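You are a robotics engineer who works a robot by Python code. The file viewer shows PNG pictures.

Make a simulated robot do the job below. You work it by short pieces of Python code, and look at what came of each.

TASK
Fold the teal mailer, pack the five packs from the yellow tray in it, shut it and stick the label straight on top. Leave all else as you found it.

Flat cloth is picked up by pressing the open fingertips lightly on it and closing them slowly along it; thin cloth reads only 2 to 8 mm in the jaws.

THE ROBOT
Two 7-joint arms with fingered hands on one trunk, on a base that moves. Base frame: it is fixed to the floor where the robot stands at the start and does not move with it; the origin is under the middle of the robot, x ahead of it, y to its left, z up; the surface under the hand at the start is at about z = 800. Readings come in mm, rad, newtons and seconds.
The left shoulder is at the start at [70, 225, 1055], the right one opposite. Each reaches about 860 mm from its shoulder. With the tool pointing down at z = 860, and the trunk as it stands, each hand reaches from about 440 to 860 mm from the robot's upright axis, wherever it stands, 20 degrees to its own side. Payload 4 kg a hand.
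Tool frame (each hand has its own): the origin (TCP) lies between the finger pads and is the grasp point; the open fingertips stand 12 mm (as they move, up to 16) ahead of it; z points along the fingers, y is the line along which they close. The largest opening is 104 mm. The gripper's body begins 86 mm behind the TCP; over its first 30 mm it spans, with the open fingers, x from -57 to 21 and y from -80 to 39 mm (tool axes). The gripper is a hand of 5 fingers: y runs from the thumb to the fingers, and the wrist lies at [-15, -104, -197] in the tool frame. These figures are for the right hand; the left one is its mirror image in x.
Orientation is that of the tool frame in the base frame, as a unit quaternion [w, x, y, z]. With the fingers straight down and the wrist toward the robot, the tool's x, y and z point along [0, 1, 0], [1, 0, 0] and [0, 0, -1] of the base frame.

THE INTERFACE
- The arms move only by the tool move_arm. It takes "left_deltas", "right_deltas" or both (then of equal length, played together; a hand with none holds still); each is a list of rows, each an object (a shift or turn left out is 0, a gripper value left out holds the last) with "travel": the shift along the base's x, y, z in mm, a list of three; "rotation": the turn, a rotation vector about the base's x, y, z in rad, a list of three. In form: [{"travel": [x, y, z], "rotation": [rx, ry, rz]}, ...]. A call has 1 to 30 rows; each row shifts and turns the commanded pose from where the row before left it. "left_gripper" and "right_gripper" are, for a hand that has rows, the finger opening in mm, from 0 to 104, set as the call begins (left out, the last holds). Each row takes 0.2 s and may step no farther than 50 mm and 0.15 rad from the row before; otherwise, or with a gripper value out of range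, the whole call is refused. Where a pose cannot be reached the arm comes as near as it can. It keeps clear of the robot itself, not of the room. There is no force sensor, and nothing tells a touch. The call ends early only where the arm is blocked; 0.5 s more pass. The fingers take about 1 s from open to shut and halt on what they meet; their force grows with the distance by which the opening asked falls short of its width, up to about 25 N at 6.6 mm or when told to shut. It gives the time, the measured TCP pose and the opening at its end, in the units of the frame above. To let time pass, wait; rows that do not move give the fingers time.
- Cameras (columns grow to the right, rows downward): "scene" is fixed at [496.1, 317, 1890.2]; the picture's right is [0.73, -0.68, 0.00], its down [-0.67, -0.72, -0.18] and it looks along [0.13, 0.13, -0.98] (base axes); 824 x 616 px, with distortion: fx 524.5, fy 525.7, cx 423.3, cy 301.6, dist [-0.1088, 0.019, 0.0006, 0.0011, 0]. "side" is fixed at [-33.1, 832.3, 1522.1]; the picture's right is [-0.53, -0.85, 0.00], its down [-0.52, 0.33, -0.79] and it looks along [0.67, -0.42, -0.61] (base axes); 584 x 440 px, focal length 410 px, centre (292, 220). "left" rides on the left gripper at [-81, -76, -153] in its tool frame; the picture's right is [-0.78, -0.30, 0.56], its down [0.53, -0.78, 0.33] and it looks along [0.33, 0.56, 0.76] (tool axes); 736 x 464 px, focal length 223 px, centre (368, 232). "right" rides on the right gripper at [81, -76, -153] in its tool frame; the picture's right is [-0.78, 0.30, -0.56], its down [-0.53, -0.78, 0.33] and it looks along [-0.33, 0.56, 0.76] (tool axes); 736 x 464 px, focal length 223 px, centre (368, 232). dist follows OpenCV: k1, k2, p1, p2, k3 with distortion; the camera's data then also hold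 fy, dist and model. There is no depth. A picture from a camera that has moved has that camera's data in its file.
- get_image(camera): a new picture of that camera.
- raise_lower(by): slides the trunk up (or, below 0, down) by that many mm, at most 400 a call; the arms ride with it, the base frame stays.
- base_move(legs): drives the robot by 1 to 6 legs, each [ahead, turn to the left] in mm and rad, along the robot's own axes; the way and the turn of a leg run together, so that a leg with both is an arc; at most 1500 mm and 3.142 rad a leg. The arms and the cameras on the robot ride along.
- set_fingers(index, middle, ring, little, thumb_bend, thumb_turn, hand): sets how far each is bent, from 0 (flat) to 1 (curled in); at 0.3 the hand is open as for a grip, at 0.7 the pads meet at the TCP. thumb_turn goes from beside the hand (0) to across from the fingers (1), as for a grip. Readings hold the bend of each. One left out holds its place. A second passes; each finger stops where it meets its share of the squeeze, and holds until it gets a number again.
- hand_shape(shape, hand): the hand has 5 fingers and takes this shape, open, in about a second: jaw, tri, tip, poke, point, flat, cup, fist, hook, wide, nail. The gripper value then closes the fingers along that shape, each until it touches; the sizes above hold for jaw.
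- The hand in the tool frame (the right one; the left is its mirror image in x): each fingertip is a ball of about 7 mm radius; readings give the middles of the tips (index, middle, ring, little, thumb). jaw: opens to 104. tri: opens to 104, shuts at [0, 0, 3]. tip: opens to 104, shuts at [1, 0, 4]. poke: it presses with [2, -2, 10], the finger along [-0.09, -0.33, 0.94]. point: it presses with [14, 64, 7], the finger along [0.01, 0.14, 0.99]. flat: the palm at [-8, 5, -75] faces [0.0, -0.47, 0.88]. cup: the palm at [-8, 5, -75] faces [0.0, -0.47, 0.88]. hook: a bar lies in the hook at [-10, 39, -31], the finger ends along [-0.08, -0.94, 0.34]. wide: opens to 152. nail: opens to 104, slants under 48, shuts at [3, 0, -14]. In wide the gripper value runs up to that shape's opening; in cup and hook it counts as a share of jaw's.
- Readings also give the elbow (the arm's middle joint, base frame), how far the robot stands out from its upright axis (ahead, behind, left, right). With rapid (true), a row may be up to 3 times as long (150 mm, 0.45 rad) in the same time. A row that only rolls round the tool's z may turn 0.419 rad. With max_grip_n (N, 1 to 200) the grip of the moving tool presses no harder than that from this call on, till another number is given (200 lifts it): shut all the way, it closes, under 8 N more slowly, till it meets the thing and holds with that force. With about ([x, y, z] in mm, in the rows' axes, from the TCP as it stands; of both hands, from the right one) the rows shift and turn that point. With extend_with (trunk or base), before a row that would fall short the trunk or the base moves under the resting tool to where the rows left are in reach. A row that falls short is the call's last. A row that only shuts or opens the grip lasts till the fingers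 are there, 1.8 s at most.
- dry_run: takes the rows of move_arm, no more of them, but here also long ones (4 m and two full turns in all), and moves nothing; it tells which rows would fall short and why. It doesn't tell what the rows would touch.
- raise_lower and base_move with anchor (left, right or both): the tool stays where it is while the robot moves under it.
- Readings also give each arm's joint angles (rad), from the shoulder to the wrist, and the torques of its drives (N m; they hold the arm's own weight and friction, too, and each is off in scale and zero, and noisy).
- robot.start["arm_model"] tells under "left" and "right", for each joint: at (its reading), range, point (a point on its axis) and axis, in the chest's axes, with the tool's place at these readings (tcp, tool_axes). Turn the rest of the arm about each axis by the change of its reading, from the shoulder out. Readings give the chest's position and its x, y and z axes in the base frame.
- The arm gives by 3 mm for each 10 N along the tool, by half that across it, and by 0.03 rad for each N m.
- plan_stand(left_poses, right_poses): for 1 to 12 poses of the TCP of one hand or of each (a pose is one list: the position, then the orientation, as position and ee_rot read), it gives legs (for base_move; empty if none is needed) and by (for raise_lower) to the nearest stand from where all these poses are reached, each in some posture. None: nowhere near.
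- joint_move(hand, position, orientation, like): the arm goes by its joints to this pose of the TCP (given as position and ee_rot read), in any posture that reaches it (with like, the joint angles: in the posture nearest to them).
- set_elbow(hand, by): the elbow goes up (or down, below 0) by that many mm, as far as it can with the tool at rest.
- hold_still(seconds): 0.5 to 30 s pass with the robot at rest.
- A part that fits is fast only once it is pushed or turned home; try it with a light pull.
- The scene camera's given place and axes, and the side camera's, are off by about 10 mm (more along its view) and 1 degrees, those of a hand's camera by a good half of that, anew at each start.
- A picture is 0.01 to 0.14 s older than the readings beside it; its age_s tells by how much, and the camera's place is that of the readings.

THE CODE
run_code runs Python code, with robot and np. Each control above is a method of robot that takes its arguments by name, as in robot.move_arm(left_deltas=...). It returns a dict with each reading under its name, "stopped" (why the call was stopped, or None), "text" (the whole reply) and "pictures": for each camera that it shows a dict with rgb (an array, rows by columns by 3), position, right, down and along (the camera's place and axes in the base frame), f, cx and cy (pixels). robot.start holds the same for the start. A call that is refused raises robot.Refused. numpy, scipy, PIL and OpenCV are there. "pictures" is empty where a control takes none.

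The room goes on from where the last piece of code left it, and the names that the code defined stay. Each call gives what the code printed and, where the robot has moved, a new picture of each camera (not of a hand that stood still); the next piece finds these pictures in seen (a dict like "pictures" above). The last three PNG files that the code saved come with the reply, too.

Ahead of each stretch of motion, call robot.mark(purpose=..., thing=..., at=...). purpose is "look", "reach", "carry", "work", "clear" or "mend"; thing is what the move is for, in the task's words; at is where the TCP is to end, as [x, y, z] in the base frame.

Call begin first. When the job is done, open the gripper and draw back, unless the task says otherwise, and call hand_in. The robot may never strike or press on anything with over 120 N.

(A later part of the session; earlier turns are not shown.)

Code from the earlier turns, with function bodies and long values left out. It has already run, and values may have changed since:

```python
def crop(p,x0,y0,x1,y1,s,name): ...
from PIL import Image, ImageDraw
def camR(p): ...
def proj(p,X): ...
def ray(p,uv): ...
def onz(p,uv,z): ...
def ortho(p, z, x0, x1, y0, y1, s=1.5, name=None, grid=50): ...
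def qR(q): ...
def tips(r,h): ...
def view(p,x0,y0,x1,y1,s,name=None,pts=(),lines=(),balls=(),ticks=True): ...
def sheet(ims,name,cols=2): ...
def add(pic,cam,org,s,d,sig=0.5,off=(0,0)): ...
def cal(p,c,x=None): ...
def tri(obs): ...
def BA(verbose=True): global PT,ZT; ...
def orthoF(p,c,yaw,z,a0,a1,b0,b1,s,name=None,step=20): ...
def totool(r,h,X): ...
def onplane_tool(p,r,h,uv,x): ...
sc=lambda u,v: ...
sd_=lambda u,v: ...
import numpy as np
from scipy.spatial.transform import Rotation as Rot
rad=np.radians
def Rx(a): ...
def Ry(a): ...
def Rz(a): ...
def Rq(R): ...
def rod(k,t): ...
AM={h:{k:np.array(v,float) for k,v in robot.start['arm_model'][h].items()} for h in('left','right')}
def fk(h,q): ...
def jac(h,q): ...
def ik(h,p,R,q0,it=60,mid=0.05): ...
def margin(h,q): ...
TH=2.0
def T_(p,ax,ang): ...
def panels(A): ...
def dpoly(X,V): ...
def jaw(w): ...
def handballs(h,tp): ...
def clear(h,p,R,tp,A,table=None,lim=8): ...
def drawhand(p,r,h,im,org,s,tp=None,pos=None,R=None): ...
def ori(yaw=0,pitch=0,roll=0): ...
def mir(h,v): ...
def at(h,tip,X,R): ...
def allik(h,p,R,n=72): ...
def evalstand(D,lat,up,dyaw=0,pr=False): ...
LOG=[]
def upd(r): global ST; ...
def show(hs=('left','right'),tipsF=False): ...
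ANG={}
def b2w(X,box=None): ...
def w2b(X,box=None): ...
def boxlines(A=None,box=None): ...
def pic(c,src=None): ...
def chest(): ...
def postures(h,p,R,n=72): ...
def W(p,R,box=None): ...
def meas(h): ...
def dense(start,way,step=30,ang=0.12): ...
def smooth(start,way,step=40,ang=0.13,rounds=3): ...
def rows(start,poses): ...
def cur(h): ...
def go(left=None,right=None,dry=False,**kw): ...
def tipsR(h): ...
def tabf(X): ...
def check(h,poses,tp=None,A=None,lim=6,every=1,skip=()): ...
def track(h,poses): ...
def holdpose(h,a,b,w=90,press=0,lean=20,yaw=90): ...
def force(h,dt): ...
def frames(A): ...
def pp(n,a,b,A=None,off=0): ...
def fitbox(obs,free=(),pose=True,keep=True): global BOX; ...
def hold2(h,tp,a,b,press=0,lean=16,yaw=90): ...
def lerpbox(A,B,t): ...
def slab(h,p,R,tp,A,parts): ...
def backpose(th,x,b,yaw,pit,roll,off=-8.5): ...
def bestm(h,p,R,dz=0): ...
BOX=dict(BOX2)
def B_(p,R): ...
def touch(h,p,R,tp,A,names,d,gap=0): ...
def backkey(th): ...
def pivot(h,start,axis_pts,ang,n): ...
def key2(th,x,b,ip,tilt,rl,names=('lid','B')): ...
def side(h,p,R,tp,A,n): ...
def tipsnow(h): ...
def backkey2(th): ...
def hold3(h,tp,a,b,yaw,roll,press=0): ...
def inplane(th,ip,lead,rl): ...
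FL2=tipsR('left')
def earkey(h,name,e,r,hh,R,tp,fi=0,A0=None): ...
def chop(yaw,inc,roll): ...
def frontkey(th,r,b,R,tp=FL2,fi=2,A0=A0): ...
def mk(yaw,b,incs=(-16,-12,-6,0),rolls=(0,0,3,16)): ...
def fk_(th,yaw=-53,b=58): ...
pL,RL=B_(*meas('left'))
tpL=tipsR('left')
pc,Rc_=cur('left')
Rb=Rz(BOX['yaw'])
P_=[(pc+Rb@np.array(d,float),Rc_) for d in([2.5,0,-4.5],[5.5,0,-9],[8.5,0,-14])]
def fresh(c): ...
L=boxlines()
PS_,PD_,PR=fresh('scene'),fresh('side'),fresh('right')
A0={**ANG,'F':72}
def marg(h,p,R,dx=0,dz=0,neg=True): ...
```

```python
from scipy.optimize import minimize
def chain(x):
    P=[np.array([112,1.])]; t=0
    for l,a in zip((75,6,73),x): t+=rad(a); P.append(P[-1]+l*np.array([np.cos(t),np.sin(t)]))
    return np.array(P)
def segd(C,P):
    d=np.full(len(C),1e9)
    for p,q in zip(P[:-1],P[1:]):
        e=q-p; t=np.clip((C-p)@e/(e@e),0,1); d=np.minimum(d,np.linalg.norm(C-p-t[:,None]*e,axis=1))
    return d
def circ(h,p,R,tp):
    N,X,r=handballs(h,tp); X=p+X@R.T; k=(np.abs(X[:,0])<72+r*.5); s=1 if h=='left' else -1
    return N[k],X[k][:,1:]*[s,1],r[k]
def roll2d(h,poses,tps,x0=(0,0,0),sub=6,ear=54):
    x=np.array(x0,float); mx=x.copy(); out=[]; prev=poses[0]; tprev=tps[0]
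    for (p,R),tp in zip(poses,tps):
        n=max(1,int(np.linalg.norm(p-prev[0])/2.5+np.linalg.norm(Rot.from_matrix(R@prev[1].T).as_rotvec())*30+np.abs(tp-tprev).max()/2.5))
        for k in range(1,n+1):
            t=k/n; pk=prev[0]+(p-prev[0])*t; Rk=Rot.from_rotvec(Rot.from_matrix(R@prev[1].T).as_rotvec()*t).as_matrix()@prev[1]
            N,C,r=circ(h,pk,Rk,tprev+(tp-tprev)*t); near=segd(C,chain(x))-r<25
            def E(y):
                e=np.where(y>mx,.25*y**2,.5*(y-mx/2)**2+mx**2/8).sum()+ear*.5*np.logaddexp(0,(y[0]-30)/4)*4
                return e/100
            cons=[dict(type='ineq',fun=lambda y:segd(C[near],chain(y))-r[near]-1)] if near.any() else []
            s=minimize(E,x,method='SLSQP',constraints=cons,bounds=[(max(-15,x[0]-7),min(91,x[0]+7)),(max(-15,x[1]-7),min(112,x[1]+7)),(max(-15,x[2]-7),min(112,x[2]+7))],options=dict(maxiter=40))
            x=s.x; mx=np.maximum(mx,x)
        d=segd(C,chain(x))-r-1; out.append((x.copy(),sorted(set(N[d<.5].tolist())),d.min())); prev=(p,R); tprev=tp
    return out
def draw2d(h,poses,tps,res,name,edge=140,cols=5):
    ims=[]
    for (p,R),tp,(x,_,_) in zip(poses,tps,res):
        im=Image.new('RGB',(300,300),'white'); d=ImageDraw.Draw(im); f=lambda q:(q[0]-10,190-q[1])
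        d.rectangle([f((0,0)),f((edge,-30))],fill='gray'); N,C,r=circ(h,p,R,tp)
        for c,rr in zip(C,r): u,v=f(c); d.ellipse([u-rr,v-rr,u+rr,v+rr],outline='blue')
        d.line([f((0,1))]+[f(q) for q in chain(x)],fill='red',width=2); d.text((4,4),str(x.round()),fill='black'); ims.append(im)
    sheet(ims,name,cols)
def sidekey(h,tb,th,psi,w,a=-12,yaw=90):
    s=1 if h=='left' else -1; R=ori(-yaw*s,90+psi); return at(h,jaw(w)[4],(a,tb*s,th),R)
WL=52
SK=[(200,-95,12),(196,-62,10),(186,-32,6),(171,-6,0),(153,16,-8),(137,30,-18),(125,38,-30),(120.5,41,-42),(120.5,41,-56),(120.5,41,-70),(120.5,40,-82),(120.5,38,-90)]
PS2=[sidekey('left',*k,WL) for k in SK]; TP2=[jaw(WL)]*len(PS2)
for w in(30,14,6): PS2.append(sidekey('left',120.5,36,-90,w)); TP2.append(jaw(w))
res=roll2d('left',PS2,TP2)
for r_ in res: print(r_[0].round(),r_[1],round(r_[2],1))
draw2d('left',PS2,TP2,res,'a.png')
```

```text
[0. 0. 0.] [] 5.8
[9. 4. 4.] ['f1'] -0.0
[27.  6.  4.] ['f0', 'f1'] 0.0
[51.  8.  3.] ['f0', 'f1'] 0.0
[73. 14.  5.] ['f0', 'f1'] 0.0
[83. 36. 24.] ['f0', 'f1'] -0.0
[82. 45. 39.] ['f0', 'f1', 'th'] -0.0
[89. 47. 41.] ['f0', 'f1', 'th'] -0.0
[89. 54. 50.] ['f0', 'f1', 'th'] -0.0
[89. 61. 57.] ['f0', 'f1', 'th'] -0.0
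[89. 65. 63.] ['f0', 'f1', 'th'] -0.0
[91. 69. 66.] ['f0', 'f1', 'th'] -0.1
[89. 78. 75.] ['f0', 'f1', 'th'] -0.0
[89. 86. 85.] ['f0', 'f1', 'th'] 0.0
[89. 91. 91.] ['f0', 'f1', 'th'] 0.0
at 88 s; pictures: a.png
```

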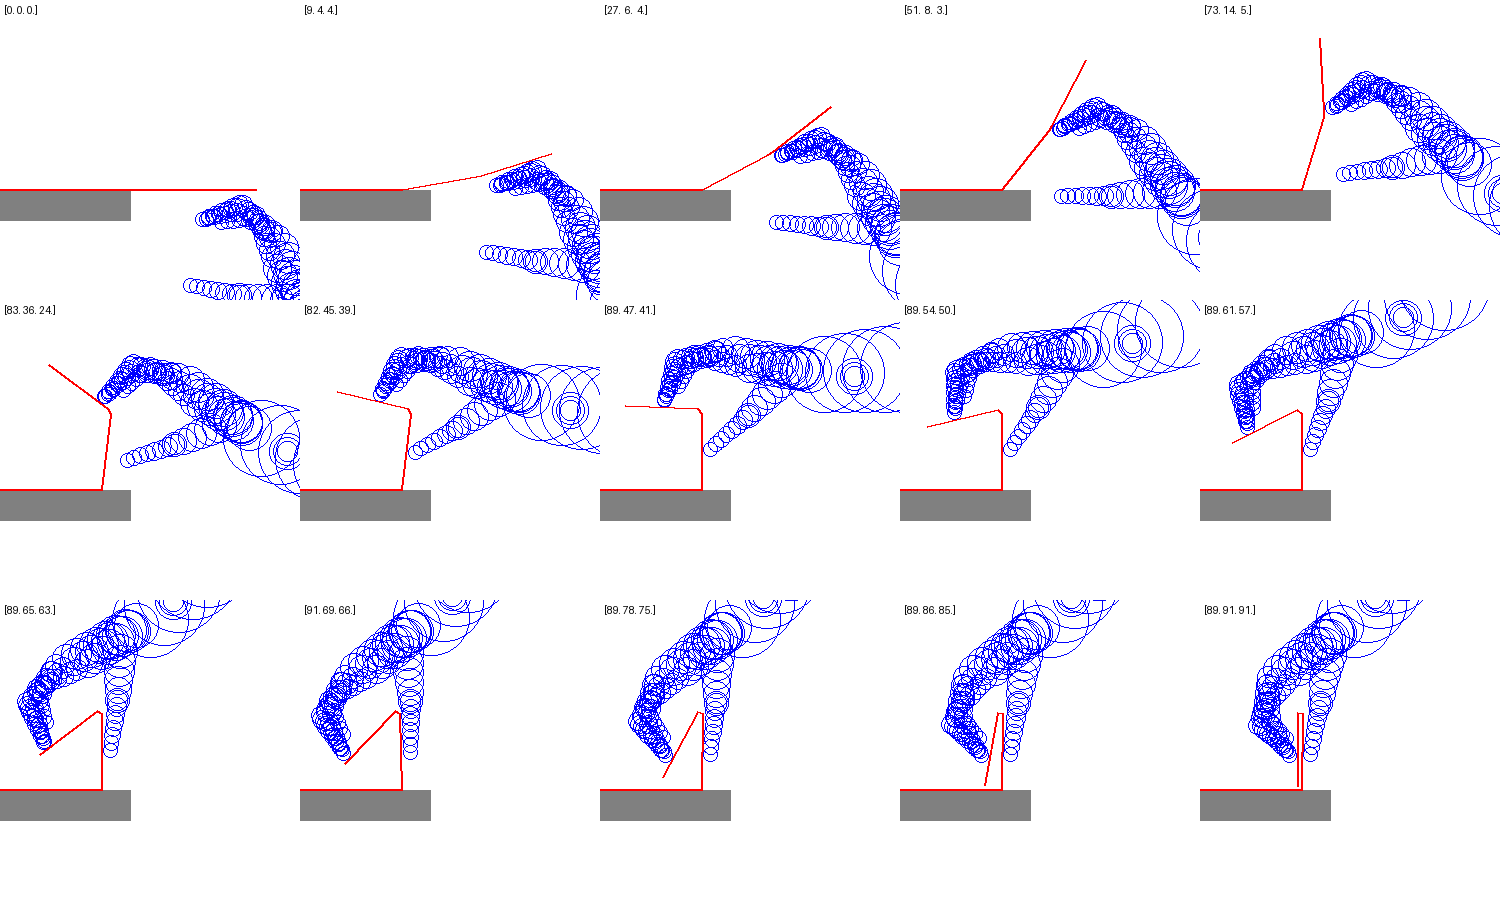

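```python
WL=64
SK=[(196,-108,8),(194,-76,6),(186,-46,2),(174,-18,-3),(158,6,-9),(141,24,-16),(128,36,-25),(121,42,-36),(120.5,42,-48),(120.5,42,-60),(120.5,41,-72)]
PS2=[sidekey('left',*k,WL) for k in SK]; TP2=[jaw(WL)]*len(PS2)
for w,ps in((44,-78),(24,-84),(6,-87)): PS2.append(sidekey('left',120.5,37,ps,w)); TP2.append(jaw(w))
res=roll2d('left',PS2,TP2)
for r_ in res: print(r_[0].round(),r_[1],round(r_[2],1))
draw2d('left',PS2,TP2,res,'a.png')
def holdF(yaw,a,b,tp,pitch=-6,press=0):
    best=None
    for roll in np.arange(-10,15,.25):
        R=ori(yaw,pitch,roll); X=tp@R.T; e=abs(X[0,2]-X[1,2])
        if best is None or e<best[0]: best=(e,R,X,roll)
    _,R,X,roll=best; m=(X[0]+X[1])/2
    return np.array([a,b,TH+8.5-press])-m,R
TPH=jaw(70); TPH[4]=[0,-80,-12]
for dx,dz in((0,0),(-60,0),(-100,0),(-60,60),(-100,60),(-140,60),(-100,120)):
    o=[marg('left',*W(*PS2[i]),dx,dz)[0] for i in(0,4,7,10,13)]
    e=[marg('left',*W(*earkey('left','eFL',e,r_,hh,chop(-70,22,45),FL2,fi,A0)[:2]),dx,dz)[0] for e,fi,r_,hh in((0,2,48,45),(108,0,52,30))]
    hh=[marg('right',*W(*holdF(y,-18,-42,TPH)),dx,dz)[0] for y in(10,25,35)]
    print(dx,dz,np.round(o,2),np.round(e,2),np.round(hh,2),round(marg('right',*meas('right'),dx,dz)[0],2))
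```

```text
[0. 0. 0.] [] 6.8
[9. 4. 3.] ['f1'] -0.0
[28.  5.  3.] ['f0', 'f1'] -0.0
[52.  8.  3.] ['f1'] -0.0
[71. 17.  8.] ['f1'] -0.0
[51. 50. 47.] ['f0', 'f1', 'th'] -0.0
[77. 38. 35.] ['f0', 'f1', 'th'] -0.0
[89. 36. 33.] ['f1', 'th'] -0.0
[89. 44. 41.] ['f0', 'f1', 'th'] 0.0
[89. 51. 48.] ['f0', 'f1', 'th'] -0.0
[89. 57. 54.] ['f0', 'f1', 'th'] -0.0
[89. 68. 65.] ['f0', 'f1', 'th'] -0.0
[89. 80. 77.] ['f0', 'f1', 'th'] -0.0
[89. 91. 91.] ['f0', 'f1', 'th'] -0.0
0 0 [0.16 0.59 0.61 0.54 0.55] [-0.02  0.18] [0.22 0.24 0.28] 0.72
-60 0 [0.01 0.58 0.85 0.78 0.79] [0.14 0.38] [0.43 0.46 0.5 ] 0.95
-100 0 [-1.    0.55  0.82  0.96  0.97] [0.25 0.53] [0.57 0.61 0.66] 0.9
-60 60 [-1.    0.47  0.83  0.83  0.83] [0.25 0.46] [0.47 0.5  0.54] 0.99
-100 60 [-1.    0.46  0.8   0.99  1.01] [0.36 0.61] [0.61 0.65 0.7 ] 0.91
-140 60 [-1.    0.33  0.75  0.91  0.93] [0.48 0.76] [0.77 0.82 0.87] 0.71
-100 120 [-1.    0.26  0.76  0.98  0.99] [0.5  0.72] [0.69 0.73 0.77] 0.87
at 88 s; pictures: a.png
```

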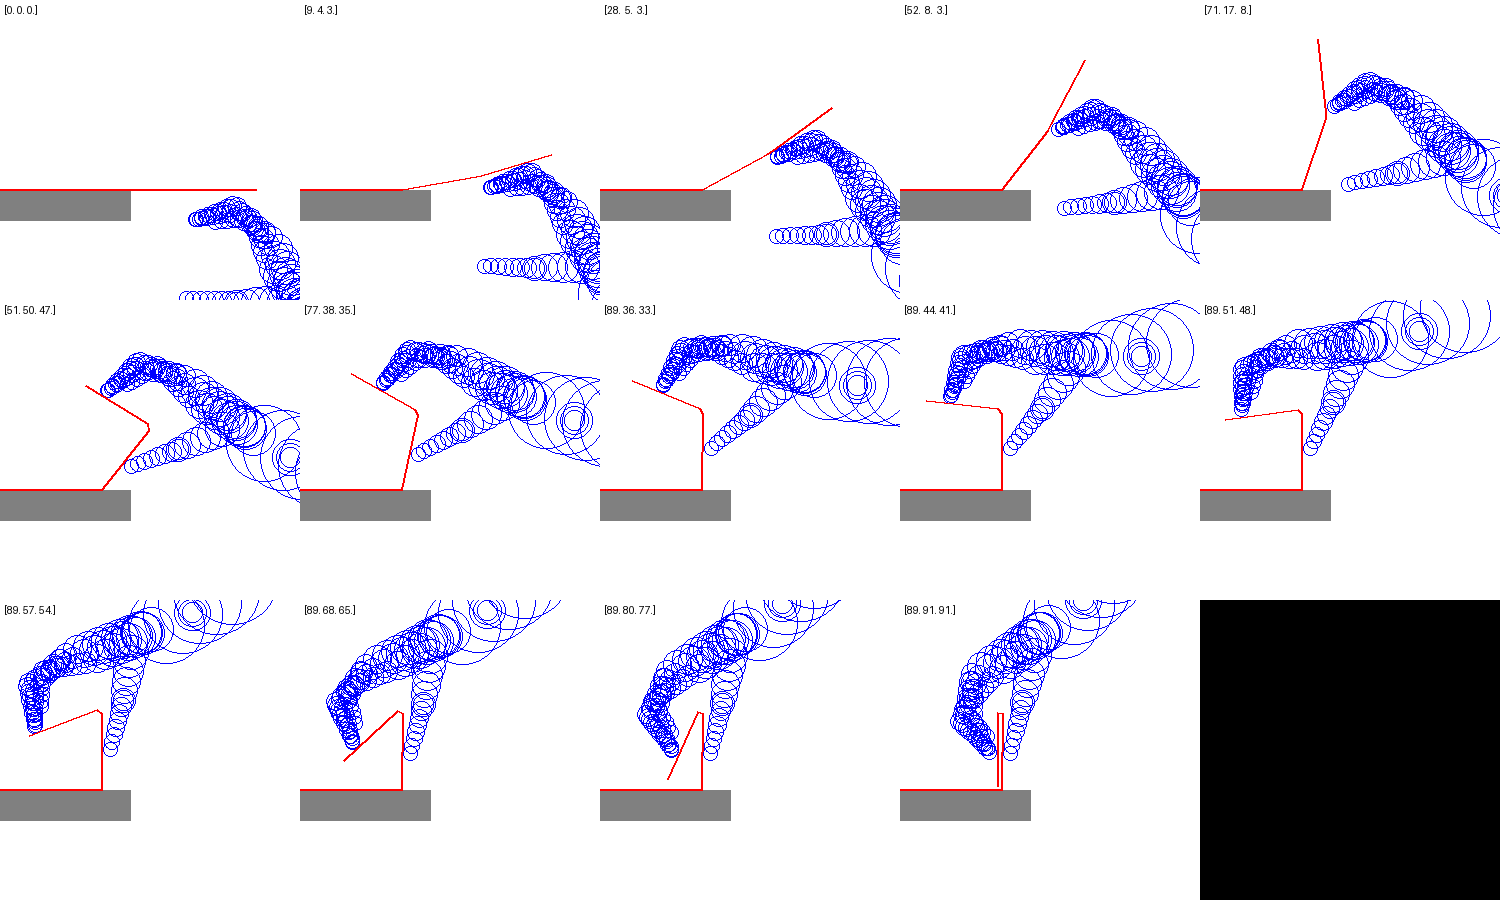

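```python
print(type(LOG),len(LOG))
for r in LOG:
    try: print(r['time'],r.get('left_shape'),r.get('left_bend'),r.get('left_gripper_width'),'|',r.get('right_shape'),r.get('right_bend'),r.get('right_gripper_width'),np.round(r['right_fingertips'][4]))
    except Exception as e: print(e)
```

```text
<class 'list'> 34
2.2 jaw [0.3, 0.3, 0.3, 0.3, 0.3, 0.97] 103.7 | jaw [0.3, 0.3, 0.3, 0.3, 0.3, 0.97] 103.7 [ -0. -59.   2.]
12.5 jaw [0.3, 0.3, 0.3, 0.3, 0.3, 0.97] 103.7 | jaw [0.3, 0.3, 0.3, 0.3, 0.3, 0.97] 103.7 [ -0. -59.   2.]
17.2 jaw [0.3, 0.3, 0.3, 0.3, 0.3, 0.97] 103.7 | jaw [0.3, 0.3, 0.3, 0.3, 0.3, 0.97] 104.1 [ -0. -59.   2.]
18.1 flat [0.0, 0.03, 0.03, 0.07, 0.33, 0.2] 0.0 | jaw [0.3, 0.3, 0.3, 0.3, 0.3, 0.97] 104.1 [ -0. -59.   2.]
20.3 flat [0.01, 0.0, 0.0, 0.0, 0.7, 0.0] 0.0 | jaw [0.36, 0.35, 0.36, 0.36, 0.36, 0.99] 89.0 [ -1. -54.   2.]
23.2 flat [0.01, 0.0, 0.0, 0.0, 0.7, 0.0] 0.0 | jaw [0.36, 0.36, 0.36, 0.36, 0.35, 0.99] 89.6 [ -3. -54.   3.]
24.7 flat [0.01, 0.0, 0.0, 0.0, 0.7, 0.0] 0.0 | jaw [0.35, 0.35, 0.36, 0.36, 0.35, 0.98] 91.3 [ -0. -52.   3.]
25.6 flat [0.01, 0.0, 0.0, 0.0, 0.7, 0.0] 0.0 | wide [0.15, 0.18, 0.17, 0.04, 0.0, 1.0] 148.8 [ -1. -82. -14.]
27.9 flat [0.01, 0.0, 0.0, 0.0, 0.7, 0.0] 0.0 | wide [0.14, 0.16, 0.13, 0.0, 0.0, 1.0] 152.1 [ -2. -84. -15.]
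30.0 flat [0.01, 0.0, 0.0, 0.0, 0.7, 0.0] 0.0 | wide [0.15, 0.16, 0.13, 0.0, 0.0, 1.0] 152.1 [  1. -85. -16.]
32.5 flat [0.01, 0.0, 0.0, 0.0, 0.7, 0.0] 0.0 | wide [0.14, 0.16, 0.13, 0.0, 0.0, 1.0] 152.0 [  1. -85. -16.]
36.7 flat [0.01, 0.0, 0.0, 0.0, 0.7, 0.0] 0.0 | wide [0.14, 0.16, 0.13, 0.0, 0.0, 1.0] 152.1 [ -0. -85. -18.]
38.7 flat [0.01, 0.01, 0.0, 0.0, 0.7, 0.0] 0.0 | wide [0.14, 0.16, 0.13, 0.0, 0.0, 1.0] 152.1 [  0. -84. -17.]
40.0 fingers [0.01, 0.0, 0.0, 0.0, 0.81, 0.15] 90.5 | wide [0.14, 0.16, 0.13, 0.0, 0.0, 1.0] 152.1 [  0. -84. -17.]
40.7 fingers [0.01, 0.0, 0.0, 0.0, 0.42, 0.32] 123.0 | wide [0.14, 0.16, 0.13, 0.0, 0.0, 1.0] 151.3 [  0. -84. -17.]
42.0 fingers [0.01, 0.0, 0.0, 0.0, 0.39, 0.34] 122.0 | wide [0.14, 0.16, 0.13, 0.0, 0.0, 1.0] 152.0 [ -0. -84. -17.]
45.3 fingers [0.01, 0.0, 0.0, 0.0, 0.15, 0.81] 120.8 | wide [0.14, 0.16, 0.13, 0.0, 0.0, 1.0] 152.0 [  0. -84. -17.]
46.9 fingers [0.01, 0.0, 0.0, 0.0, 0.32, 1.0] 131.4 | wide [0.14, 0.16, 0.13, 0.0, 0.0, 1.0] 151.7 [  0. -84. -17.]
48.4 fingers [0.01, 0.0, 0.0, 0.0, 0.32, 1.0] 131.3 | wide [0.14, 0.16, 0.13, 0.0, 0.0, 1.0] 151.9 [  1. -85. -17.]
50.5 fingers [0.0, 0.0, 0.0, 0.0, 0.32, 1.0] 131.0 | wide [0.14, 0.16, 0.13, 0.0, 0.0, 1.0] 151.9 [ -3. -85. -16.]
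53.6 fingers [0.01, 0.0, 0.0, 0.0, 0.32, 1.0] 130.3 | wide [0.14, 0.16, 0.13, 0.0, 0.0, 1.0] 151.9 [  0. -82. -16.]
55.5 fingers [0.02, 0.0, 0.0, 0.0, 0.32, 1.0] 129.5 | wide [0.14, 0.16, 0.13, 0.0, 0.0, 1.0] 151.9 [ -2. -85. -17.]
57.4 fingers [0.0, 0.0, 0.0, 0.0, 0.32, 1.0] 131.9 | wide [0.14, 0.16, 0.13, 0.0, 0.0, 1.0] 151.9 [ -0. -84. -16.]
58.8 fingers [0.0, 0.0, 0.0, 0.0, 0.32, 1.0] 132.4 | wide [0.14, 0.16, 0.13, 0.0, 0.0, 1.0] 152.0 [ -0. -84. -16.]
62.3 fingers [0.0, 0.0, 0.0, 0.0, 0.32, 1.0] 132.4 | wide [0.32, 0.32, 0.32, 0.32, 0.32, 0.97] 96.6 [  0. -57.   2.]
63.5 fingers [0.0, 0.0, 0.0, 0.0, 0.32, 1.0] 132.4 | wide [0.32, 0.33, 0.32, 0.32, 0.32, 0.97] 95.9 [  1. -58.   2.]
66.0 fingers [0.01, 0.0, 0.0, 0.0, 0.32, 1.0] 129.5 | wide [0.32, 0.32, 0.32, 0.32, 0.35, 0.98] 95.3 [ -2. -57.   2.]
68.1 fingers [0.06, 0.03, 0.0, 0.0, 0.32, 1.0] 123.9 | wide [0.32, 0.31, 0.32, 0.32, 0.37, 0.98] 93.7 [  0. -56.   3.]
74.2 fingers [0.0, 0.0, 0.0, 0.0, 0.32, 1.0] 132.0 | wide [0.32, 0.32, 0.32, 0.32, 0.37, 0.97] 91.8 [  0. -56.   3.]
78.4 fingers [0.0, 0.0, 0.0, 0.0, 0.32, 1.0] 131.5 | wide [0.36, 0.36, 0.36, 0.37, 0.36, 0.98] 90.3 [  0. -53.   3.]
81.1 fingers [0.0, 0.0, 0.02, 0.05, 0.32, 1.0] 132.6 | wide [0.37, 0.36, 0.36, 0.38, 0.38, 0.98] 86.1 [  1. -51.   2.]
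84.7 fingers [0.0, 0.0, 0.0, 0.0, 0.32, 1.0] 131.6 | wide [0.36, 0.36, 0.36, 0.36, 0.34, 0.98] 89.8 [ -0. -51.   3.]
87.2 fingers [0.0, 0.0, 0.0, 0.0, 0.32, 1.0] 132.1 | wide [0.37, 0.36, 0.36, 0.36, 0.36, 0.98] 88.3 [ -1. -50.   4.]
88.3 fingers [0.0, 0.0, 0.0, 0.0, 0.32, 1.0] 131.6 | wide [0.37, 0.36, 0.36, 0.36, 0.38, 0.97] 86.4 [  1. -52.   3.]
at 88 s; pictures: none, as the robot has not moved
```

```python
A0={**ANG,'F':72}
def thumbear(h,name,e,A0,yaw=80,psi=-25,r_=52,hh=38,w=104):
    s=1 if h=='left' else -1; return earkey(h,name,e,r_,hh,ori(-yaw*s,90+psi),jaw(w),4,A0)
EKs=[thumbear('left','eFL',e,{**A0,'F':f},yaw=y) for e,f,y in((0,72,76),(15,76,77),(32,79,78),(50,80,80),(67,80,82),(83,77,84),(97,74,85),(110,72,85))]
for p,R,A in EKs: print(A['eFL'],(p+R@mir('left',jaw(104)[4])).round(),clear('left',p,R,jaw(104),A,tabf,12),round(marg('left',*W(p,R))[0],2),round(marg('left',*W(p,R),neg=False)[0],2))
p0,Ra=B_(*cur('left'))
pre=(EKs[0][0]+[-22,4,0],EKs[0][1])
way=[(p0+[-22,2,24],Ra),(p0+[-68,18,34],chop(-52,-4,12)),at('left',FL2[4],(-165,170,-10),chop(-68,-18,4)),pre]
path=smooth(cur('left'),[W(*w) for w in way],step=30)
print(len(path)); check('left',path,FL2,A0,lim=12); track('left',path+[W(*k[:2]) for k in EKs])
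t=robot.dry_run(left_deltas=rows(cur('left'),path+[W(*k[:2]) for k in EKs]))['text']; print(t[:300])
```

```text
0 [-93. 162.  34.] [(0.0, 'th', 'eFL')] 0.25 0.25
15 [-76. 162.  39.] [(-0.0, 'th', 'eFL')] 0.29 0.29
32 [-59. 158.  42.] [(-0.0, 'th', 'eFL')] 0.35 0.35
50 [-44. 150.  44.] [(0.0, 'th', 'eFL')] 0.41 0.41
67 [-35. 138.  46.] [(-0.0, 'th', 'eFL')] 0.46 0.46
83 [-31. 124.  49.] [(-0.0, 'th', 'eFL')] 0.49 0.49
97 [-32. 112.  52.] [(-0.0, 'th', 'eFL')] 0.5 0.5
110 [-35. 100.  53.] [(0.0, 'th', 'eFL')] 0.49 0.49
8
0 [(-8.8, 'f3', 'F'), (-8.6, 'f1', 'F'), (-8.4, 'f2', 'F'), (-3.3, 'f3', 'eFL'), (7.2, 'f0', 'F')]
1 [(-4.6, 'f3', 'F'), (-4.4, 'f2', 'F'), (5.6, 'f3', 'eFL'), (7.6, 'f1', 'F')]
2 [(8.7, 'f3', 'F'), (10.1, 'f3', 'eFL')]
  row 2 err 13.6 [-0.15  0.93 -0.97  2.49  2.25  0.47 -2.08]
  row 3 err 13.0 [-0.31  1.01 -0.74  2.49  2.01  0.24 -1.73]
left end q [ 0.2   0.47 -0.29  2.02  2.01 -0.83 -1.15] least margin 0.02 elbow [-19. 866. 776.]
every row is in reach
left fingertips at the last pose, as now bent (base frame): [[336.0, 565.0, 1004.0], [358.0, 569.0, 1014.0], [374.0, 584.0, 1010.0], [388.0, 614.0, 994.0], [334.0, 604.0, 863.0]]
at 88 s; pictures: scene, side
```

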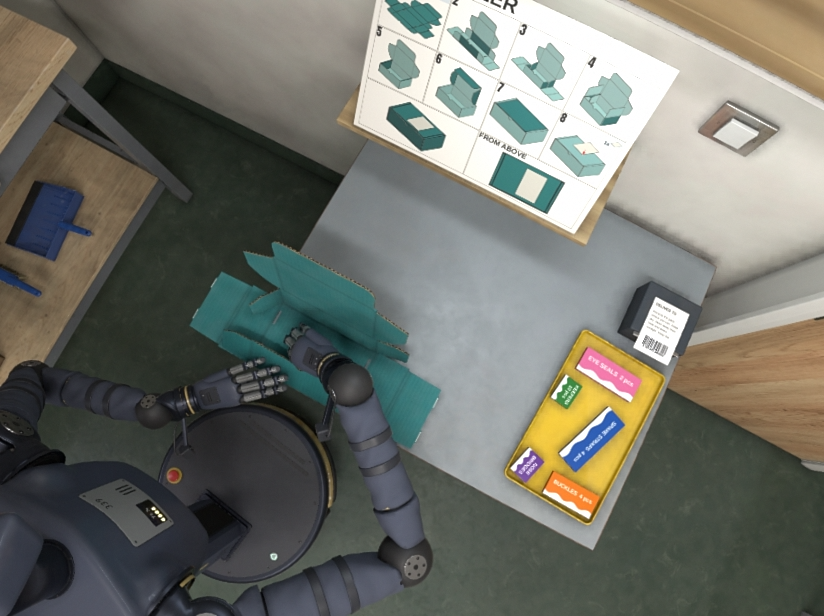

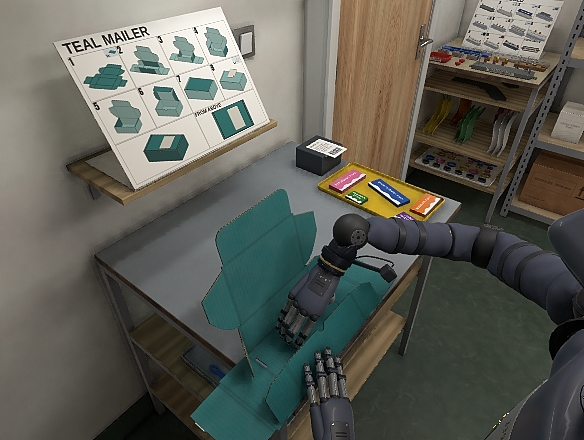

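```python
t0=p0+Ra@mir('left',FL2[2]); print(t0)
way=[at('left',FL2[2],t0+[-20,2,22],chop(-48,-6,14)),at('left',FL2[2],t0+[-66,16,36],chop(-56,-15,10)),at('left',FL2[4],(-160,170,-10),chop(-69,-22,4)),pre]
path=smooth(cur('left'),[W(*w) for w in way],step=30)
print(len(path)); check('left',path,FL2,A0,lim=12); track('left',path)
t=robot.dry_run(left_deltas=rows(cur('left'),path))['text']; print(t[:100])
if t.startswith('every'):
    robot.mark(purpose='reach',thing='front left ear of the teal mailer',at=[float(x) for x in path[-1][0]])
    r=go(left=path); r=upd(robot.hand_shape(shape='jaw',hand='left')); show()
    ANG['F']=72; L=boxlines()
    PS_,PD_,PL=fresh('scene'),fresh('side'),fresh('left')
    view(PS_,180,230,460,460,5,'a.png',lines=L); view(PD_,180,180,420,440,5,'b.png',lines=L); view(PL,0,0,736,464,2,'c.png',lines=L)
```

```text
[-45.20063231  46.36665799  28.91555567]
8
0 [(-7.7, 'f3', 'F'), (-7.6, 'f2', 'F'), (-7.4, 'f1', 'F'), (-3.3, 'f3', 'eFL'), (8.2, 'f0', 'F')]
1 [(-7.1, 'f3', 'F'), (-6.3, 'f2', 'F'), (5.4, 'f3', 'eFL'), (6.5, 'f1', 'F')]
2 [(1.9, 'f3', 'F'), (3.2, 'f3', 'eFL'), (8.9, 'f2', 'F')]
left end q [-0.29  0.68 -0.09  2.32  2.2  -0.65 -1.4 ] least margin 0.12 elbow [-160.  899.  811.]
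every row is in reach
left fingertips at the last pose, as now bent (base frame): [[245.0, 601.0, 98
left off target [-0.7  1.6  0.7] turn [-0.004 -0.002 -0.002] w 131.9
left [243.2 625.4 890. ] w 102.5 q [-0.25  0.86 -0.21  2.33  2.48 -0.5  -1.64] tq [ 3.37  6.38  4.23  5.3   0.45 -0.28 -0.11] elbow [-149.  941.  848.]
right [412.9 519.2 813.4] w 88.1 q [ 1.05  0.66 -1.06  1.79  1.56 -1.22 -0.92] tq [ 9.05  3.87  3.57  2.48 -0.63 -0.56  0.1 ] elbow [306. 135. 937.]
at 91 s; pictures: scene, left, side, a.png, b.png, c.png
```

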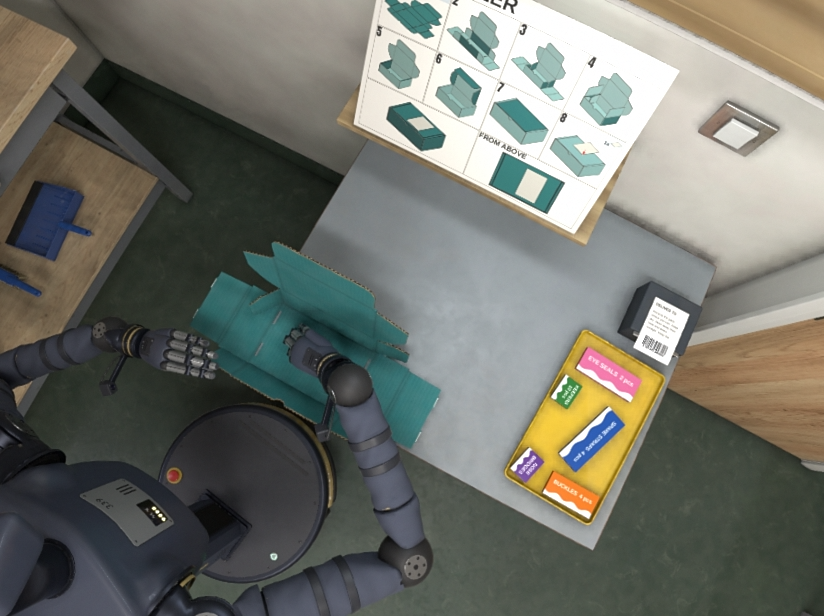

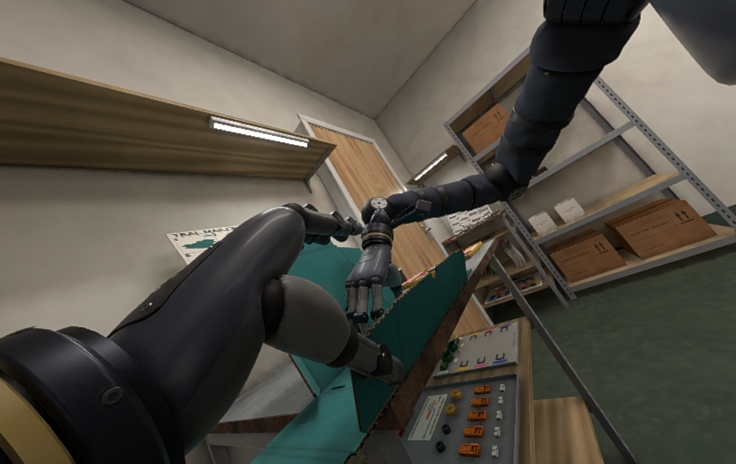

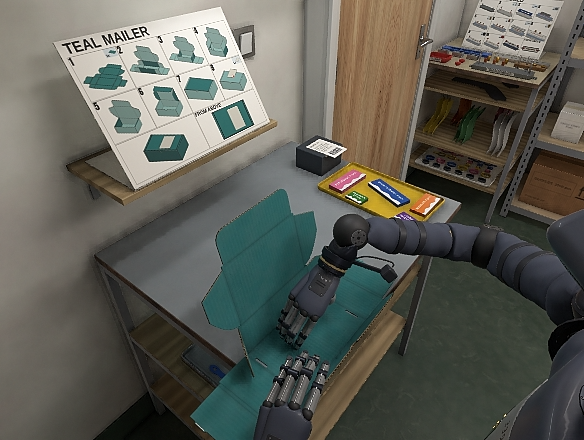

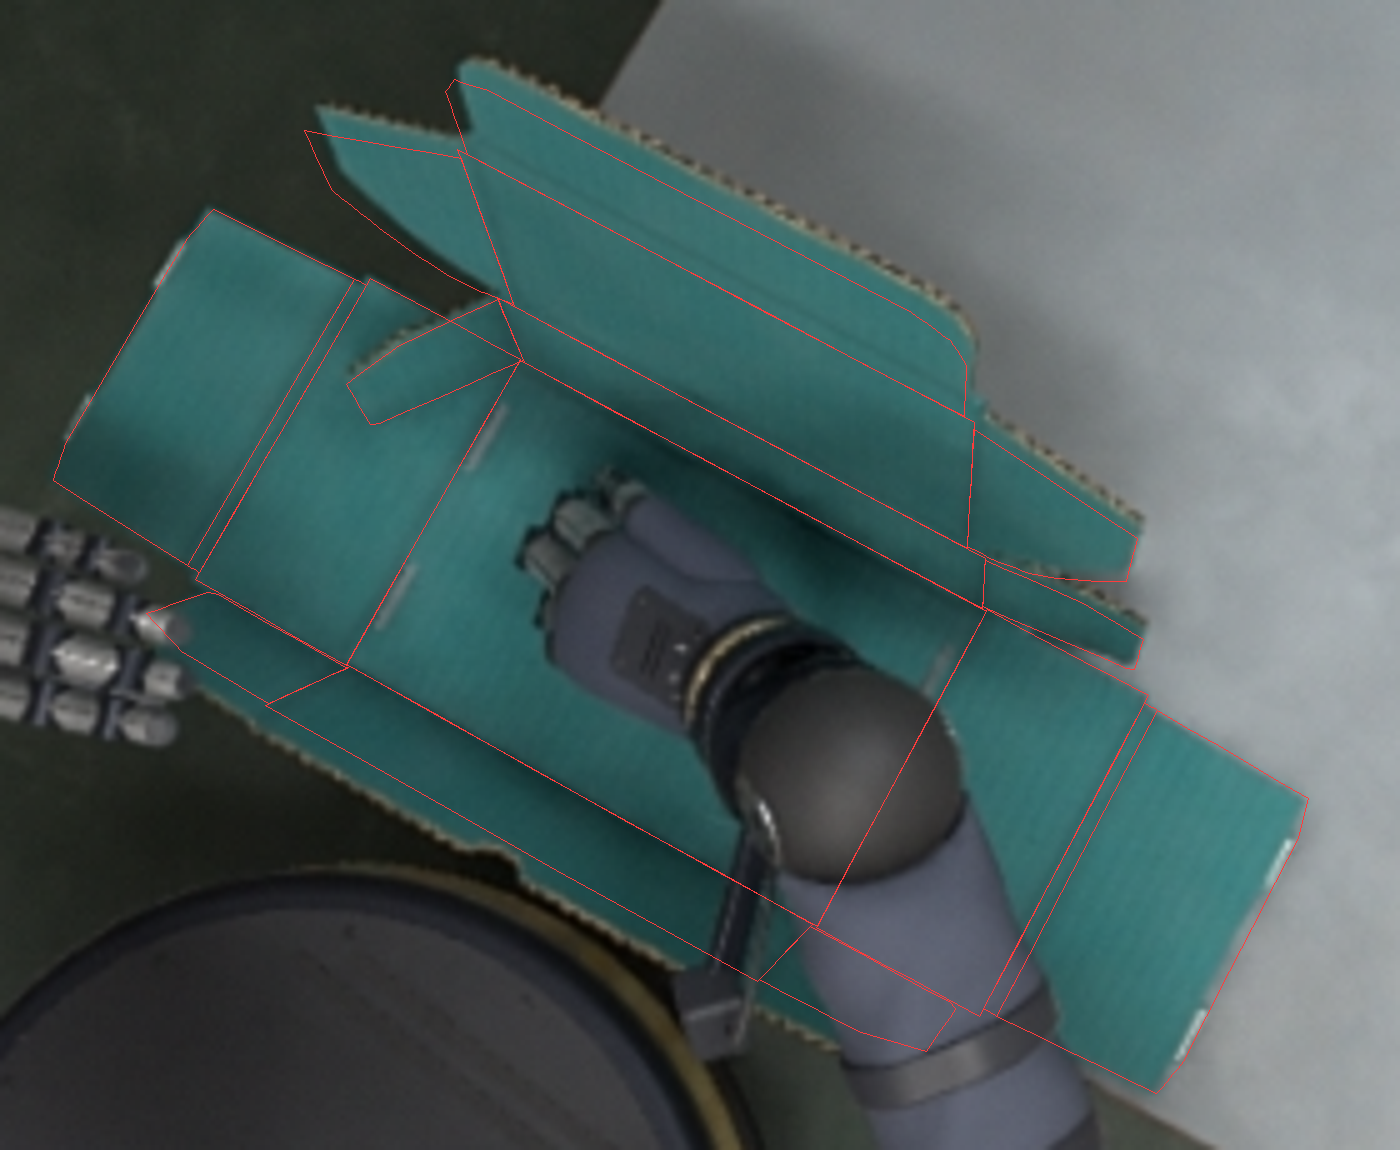

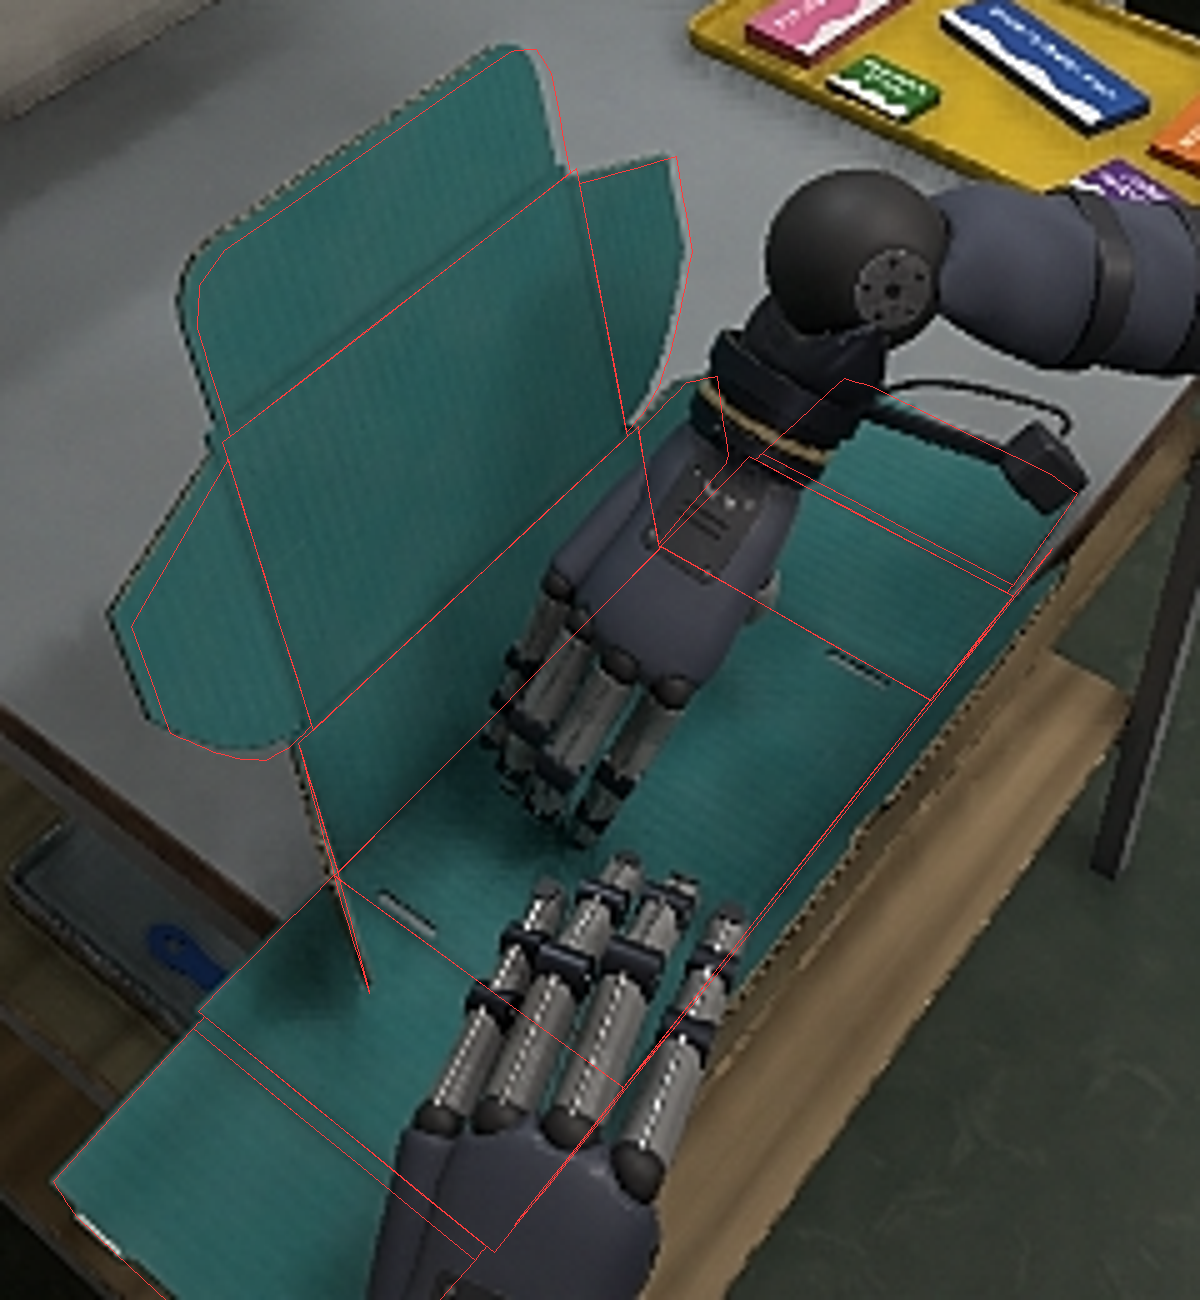

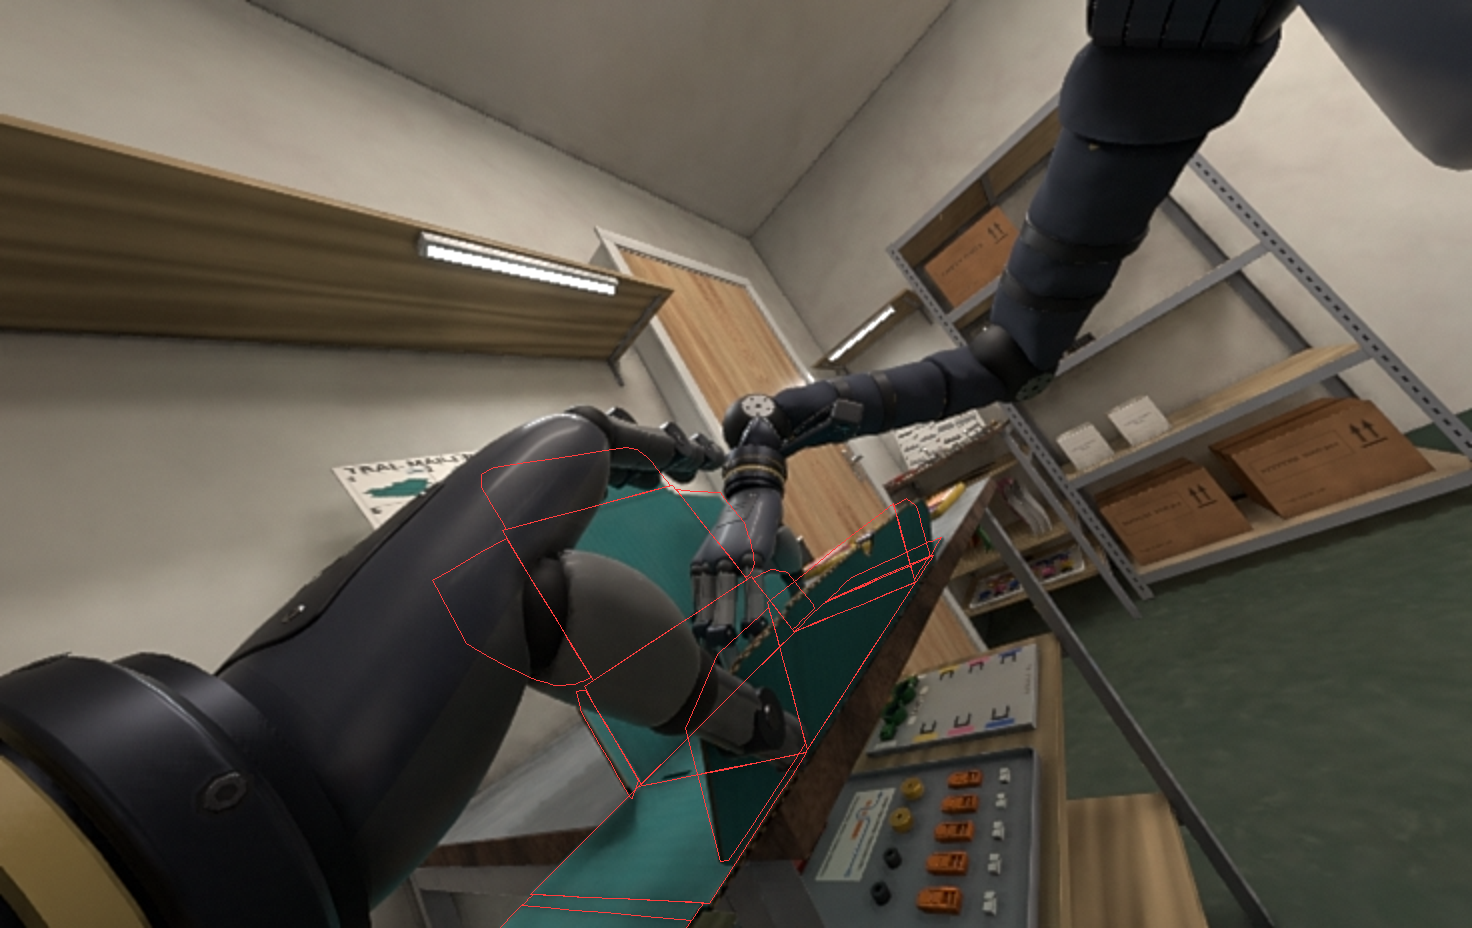

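```python
fitbox([(PS_,(180,230),5,[('eBL',126,177.5,350,373),('eBL',142,110,497,295),('iL',69,264,209,208),('oL',72.5,187,367,276),('iR',69,-264,1306,801),('iR',-66,-264,1158,1093),('oR',72.5,-187,1147,695),('dL',255,166.5,316,105),('dR',255,-166.5,1143,520),('F',-144.5,110,256,724),('lid',284.5,102,470,135),('lid',284.5,-102,984,404),('eBR',126,-177.5,1144,622),('F',-135,0,497,850)]),
        (PD_,(180,180),5,[('iL',69,264,52,1182),('dL',255,166.5,108,615),('oL',72.5,187,197,1012),('dR',255,-166.5,667,156),('lid',284.5,102,209,435),('lid',284.5,-102,563,166),('eBL',142,110,294,740),('eFR',-126,-177.5,1065,558)]),
        (PL,(0,0),2,[('eFR',-126,-177.5,931,508)])],free=('B','eBL','dL','lid','F','eFR','dR','eBR'))
```

```text
fit [394.9 527.4 799.8] 20.08 table p,q [ 72.  139.6] {'B': 75.3, 'eBL': 54.4, 'dL': 5.8, 'lid': 0.6, 'F': 65.6, 'eFR': -2.1, 'dR': 0.1, 'eBR': -9.1} res [1.  0.8 1.2 0.8 1.8 0.8 0.4 0.5 0.6 0.  0.7 0.2 0.9 2.3 1.  0.7 0.6 0.5
 0.8 0.2 1.4 1.4 2.8]
at 91 s; pictures: none, as the robot has not moved
```

```python
ANG.update(F=65.6,eFL=0,eFR=0)
A0={**ANG}
EKs=[thumbear('left','eFL',e,{**A0,'F':f},yaw=y,hh=hh) for e,f,y,hh in((2,66,76,40),(15,70,77,40),(29,73,78,39),(44,75,79,38),(59,76,81,36),(73,76,82,34),(86,75,84,32),(98,74,85,31),(108,73,85,30))]
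for p,R,A in EKs: print(A['eFL'],(p+R@mir('left',jaw(104)[4])).round(),clear('left',p,R,jaw(104),A,tabf,12))
P_=[W(*k[:2]) for k in EKs]
robot.mark(purpose='work',thing='front left ear of the teal mailer',at=[float(x) for x in P_[-1][0]])
r=go(left=P_); show()
def shots(cams=('scene','side','right'),L=True,A=None):
    global PS_,PD_,PL,PR
    PS_,PD_,PL,PR=[fresh(c) for c in('scene','side','left','right')]; L=boxlines(A) if L else ()
    for c,n in zip(cams,('a.png','b.png','c.png')):
        if c=='scene': view(PS_,180,230,460,460,5,n,lines=L)
        if c=='side': view(PD_,180,180,420,440,5,n,lines=L)
        if c=='left': view(PL,0,0,736,464,2,n,lines=L)
        if c=='right': view(PR,0,0,736,464,2,n,lines=L)
ANG.update(F=73,eFL=108); shots()
```

```text
2 [-96. 162.  34.] [(0.0, 'th', 'eFL')]
15 [-80. 162.  41.] [(-0.0, 'th', 'eFL')]
29 [-66. 159.  44.] [(0.0, 'th', 'eFL')]
44 [-53. 153.  46.] [(0.0, 'th', 'eFL')]
59 [-41. 144.  46.] [(0.0, 'th', 'eFL')]
73 [-34. 133.  45.] [(0.0, 'th', 'eFL')]
86 [-31. 122.  45.] [(-0.0, 'th', 'eFL')]
98 [-30. 111.  45.] [(0.0, 'th', 'eFL')]
108 [-31. 102.  45.] [(-0.0, 'th', 'eFL')]
left off target [0.4 0.4 1.9] turn [0.003 0.    0.   ] w 95.5
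left [341.2 591.2 901.8] w 95.5 q [ 0.32  0.71 -0.55  2.    2.38 -0.62 -1.43] tq [ 9.2   4.24  5.55  5.13  0.48  0.1  -0.13] elbow [-13. 932. 826.]
right [413.2 518.7 813.8] w 90.8 q [ 1.05  0.66 -1.06  1.79  1.56 -1.22 -0.92] tq [ 8.14  3.58  3.32  2.66 -0.51 -0.46  0.06] elbow [303. 134. 938.]
at 95 s; pictures: scene, left, side, a.png, b.png, c.png
```

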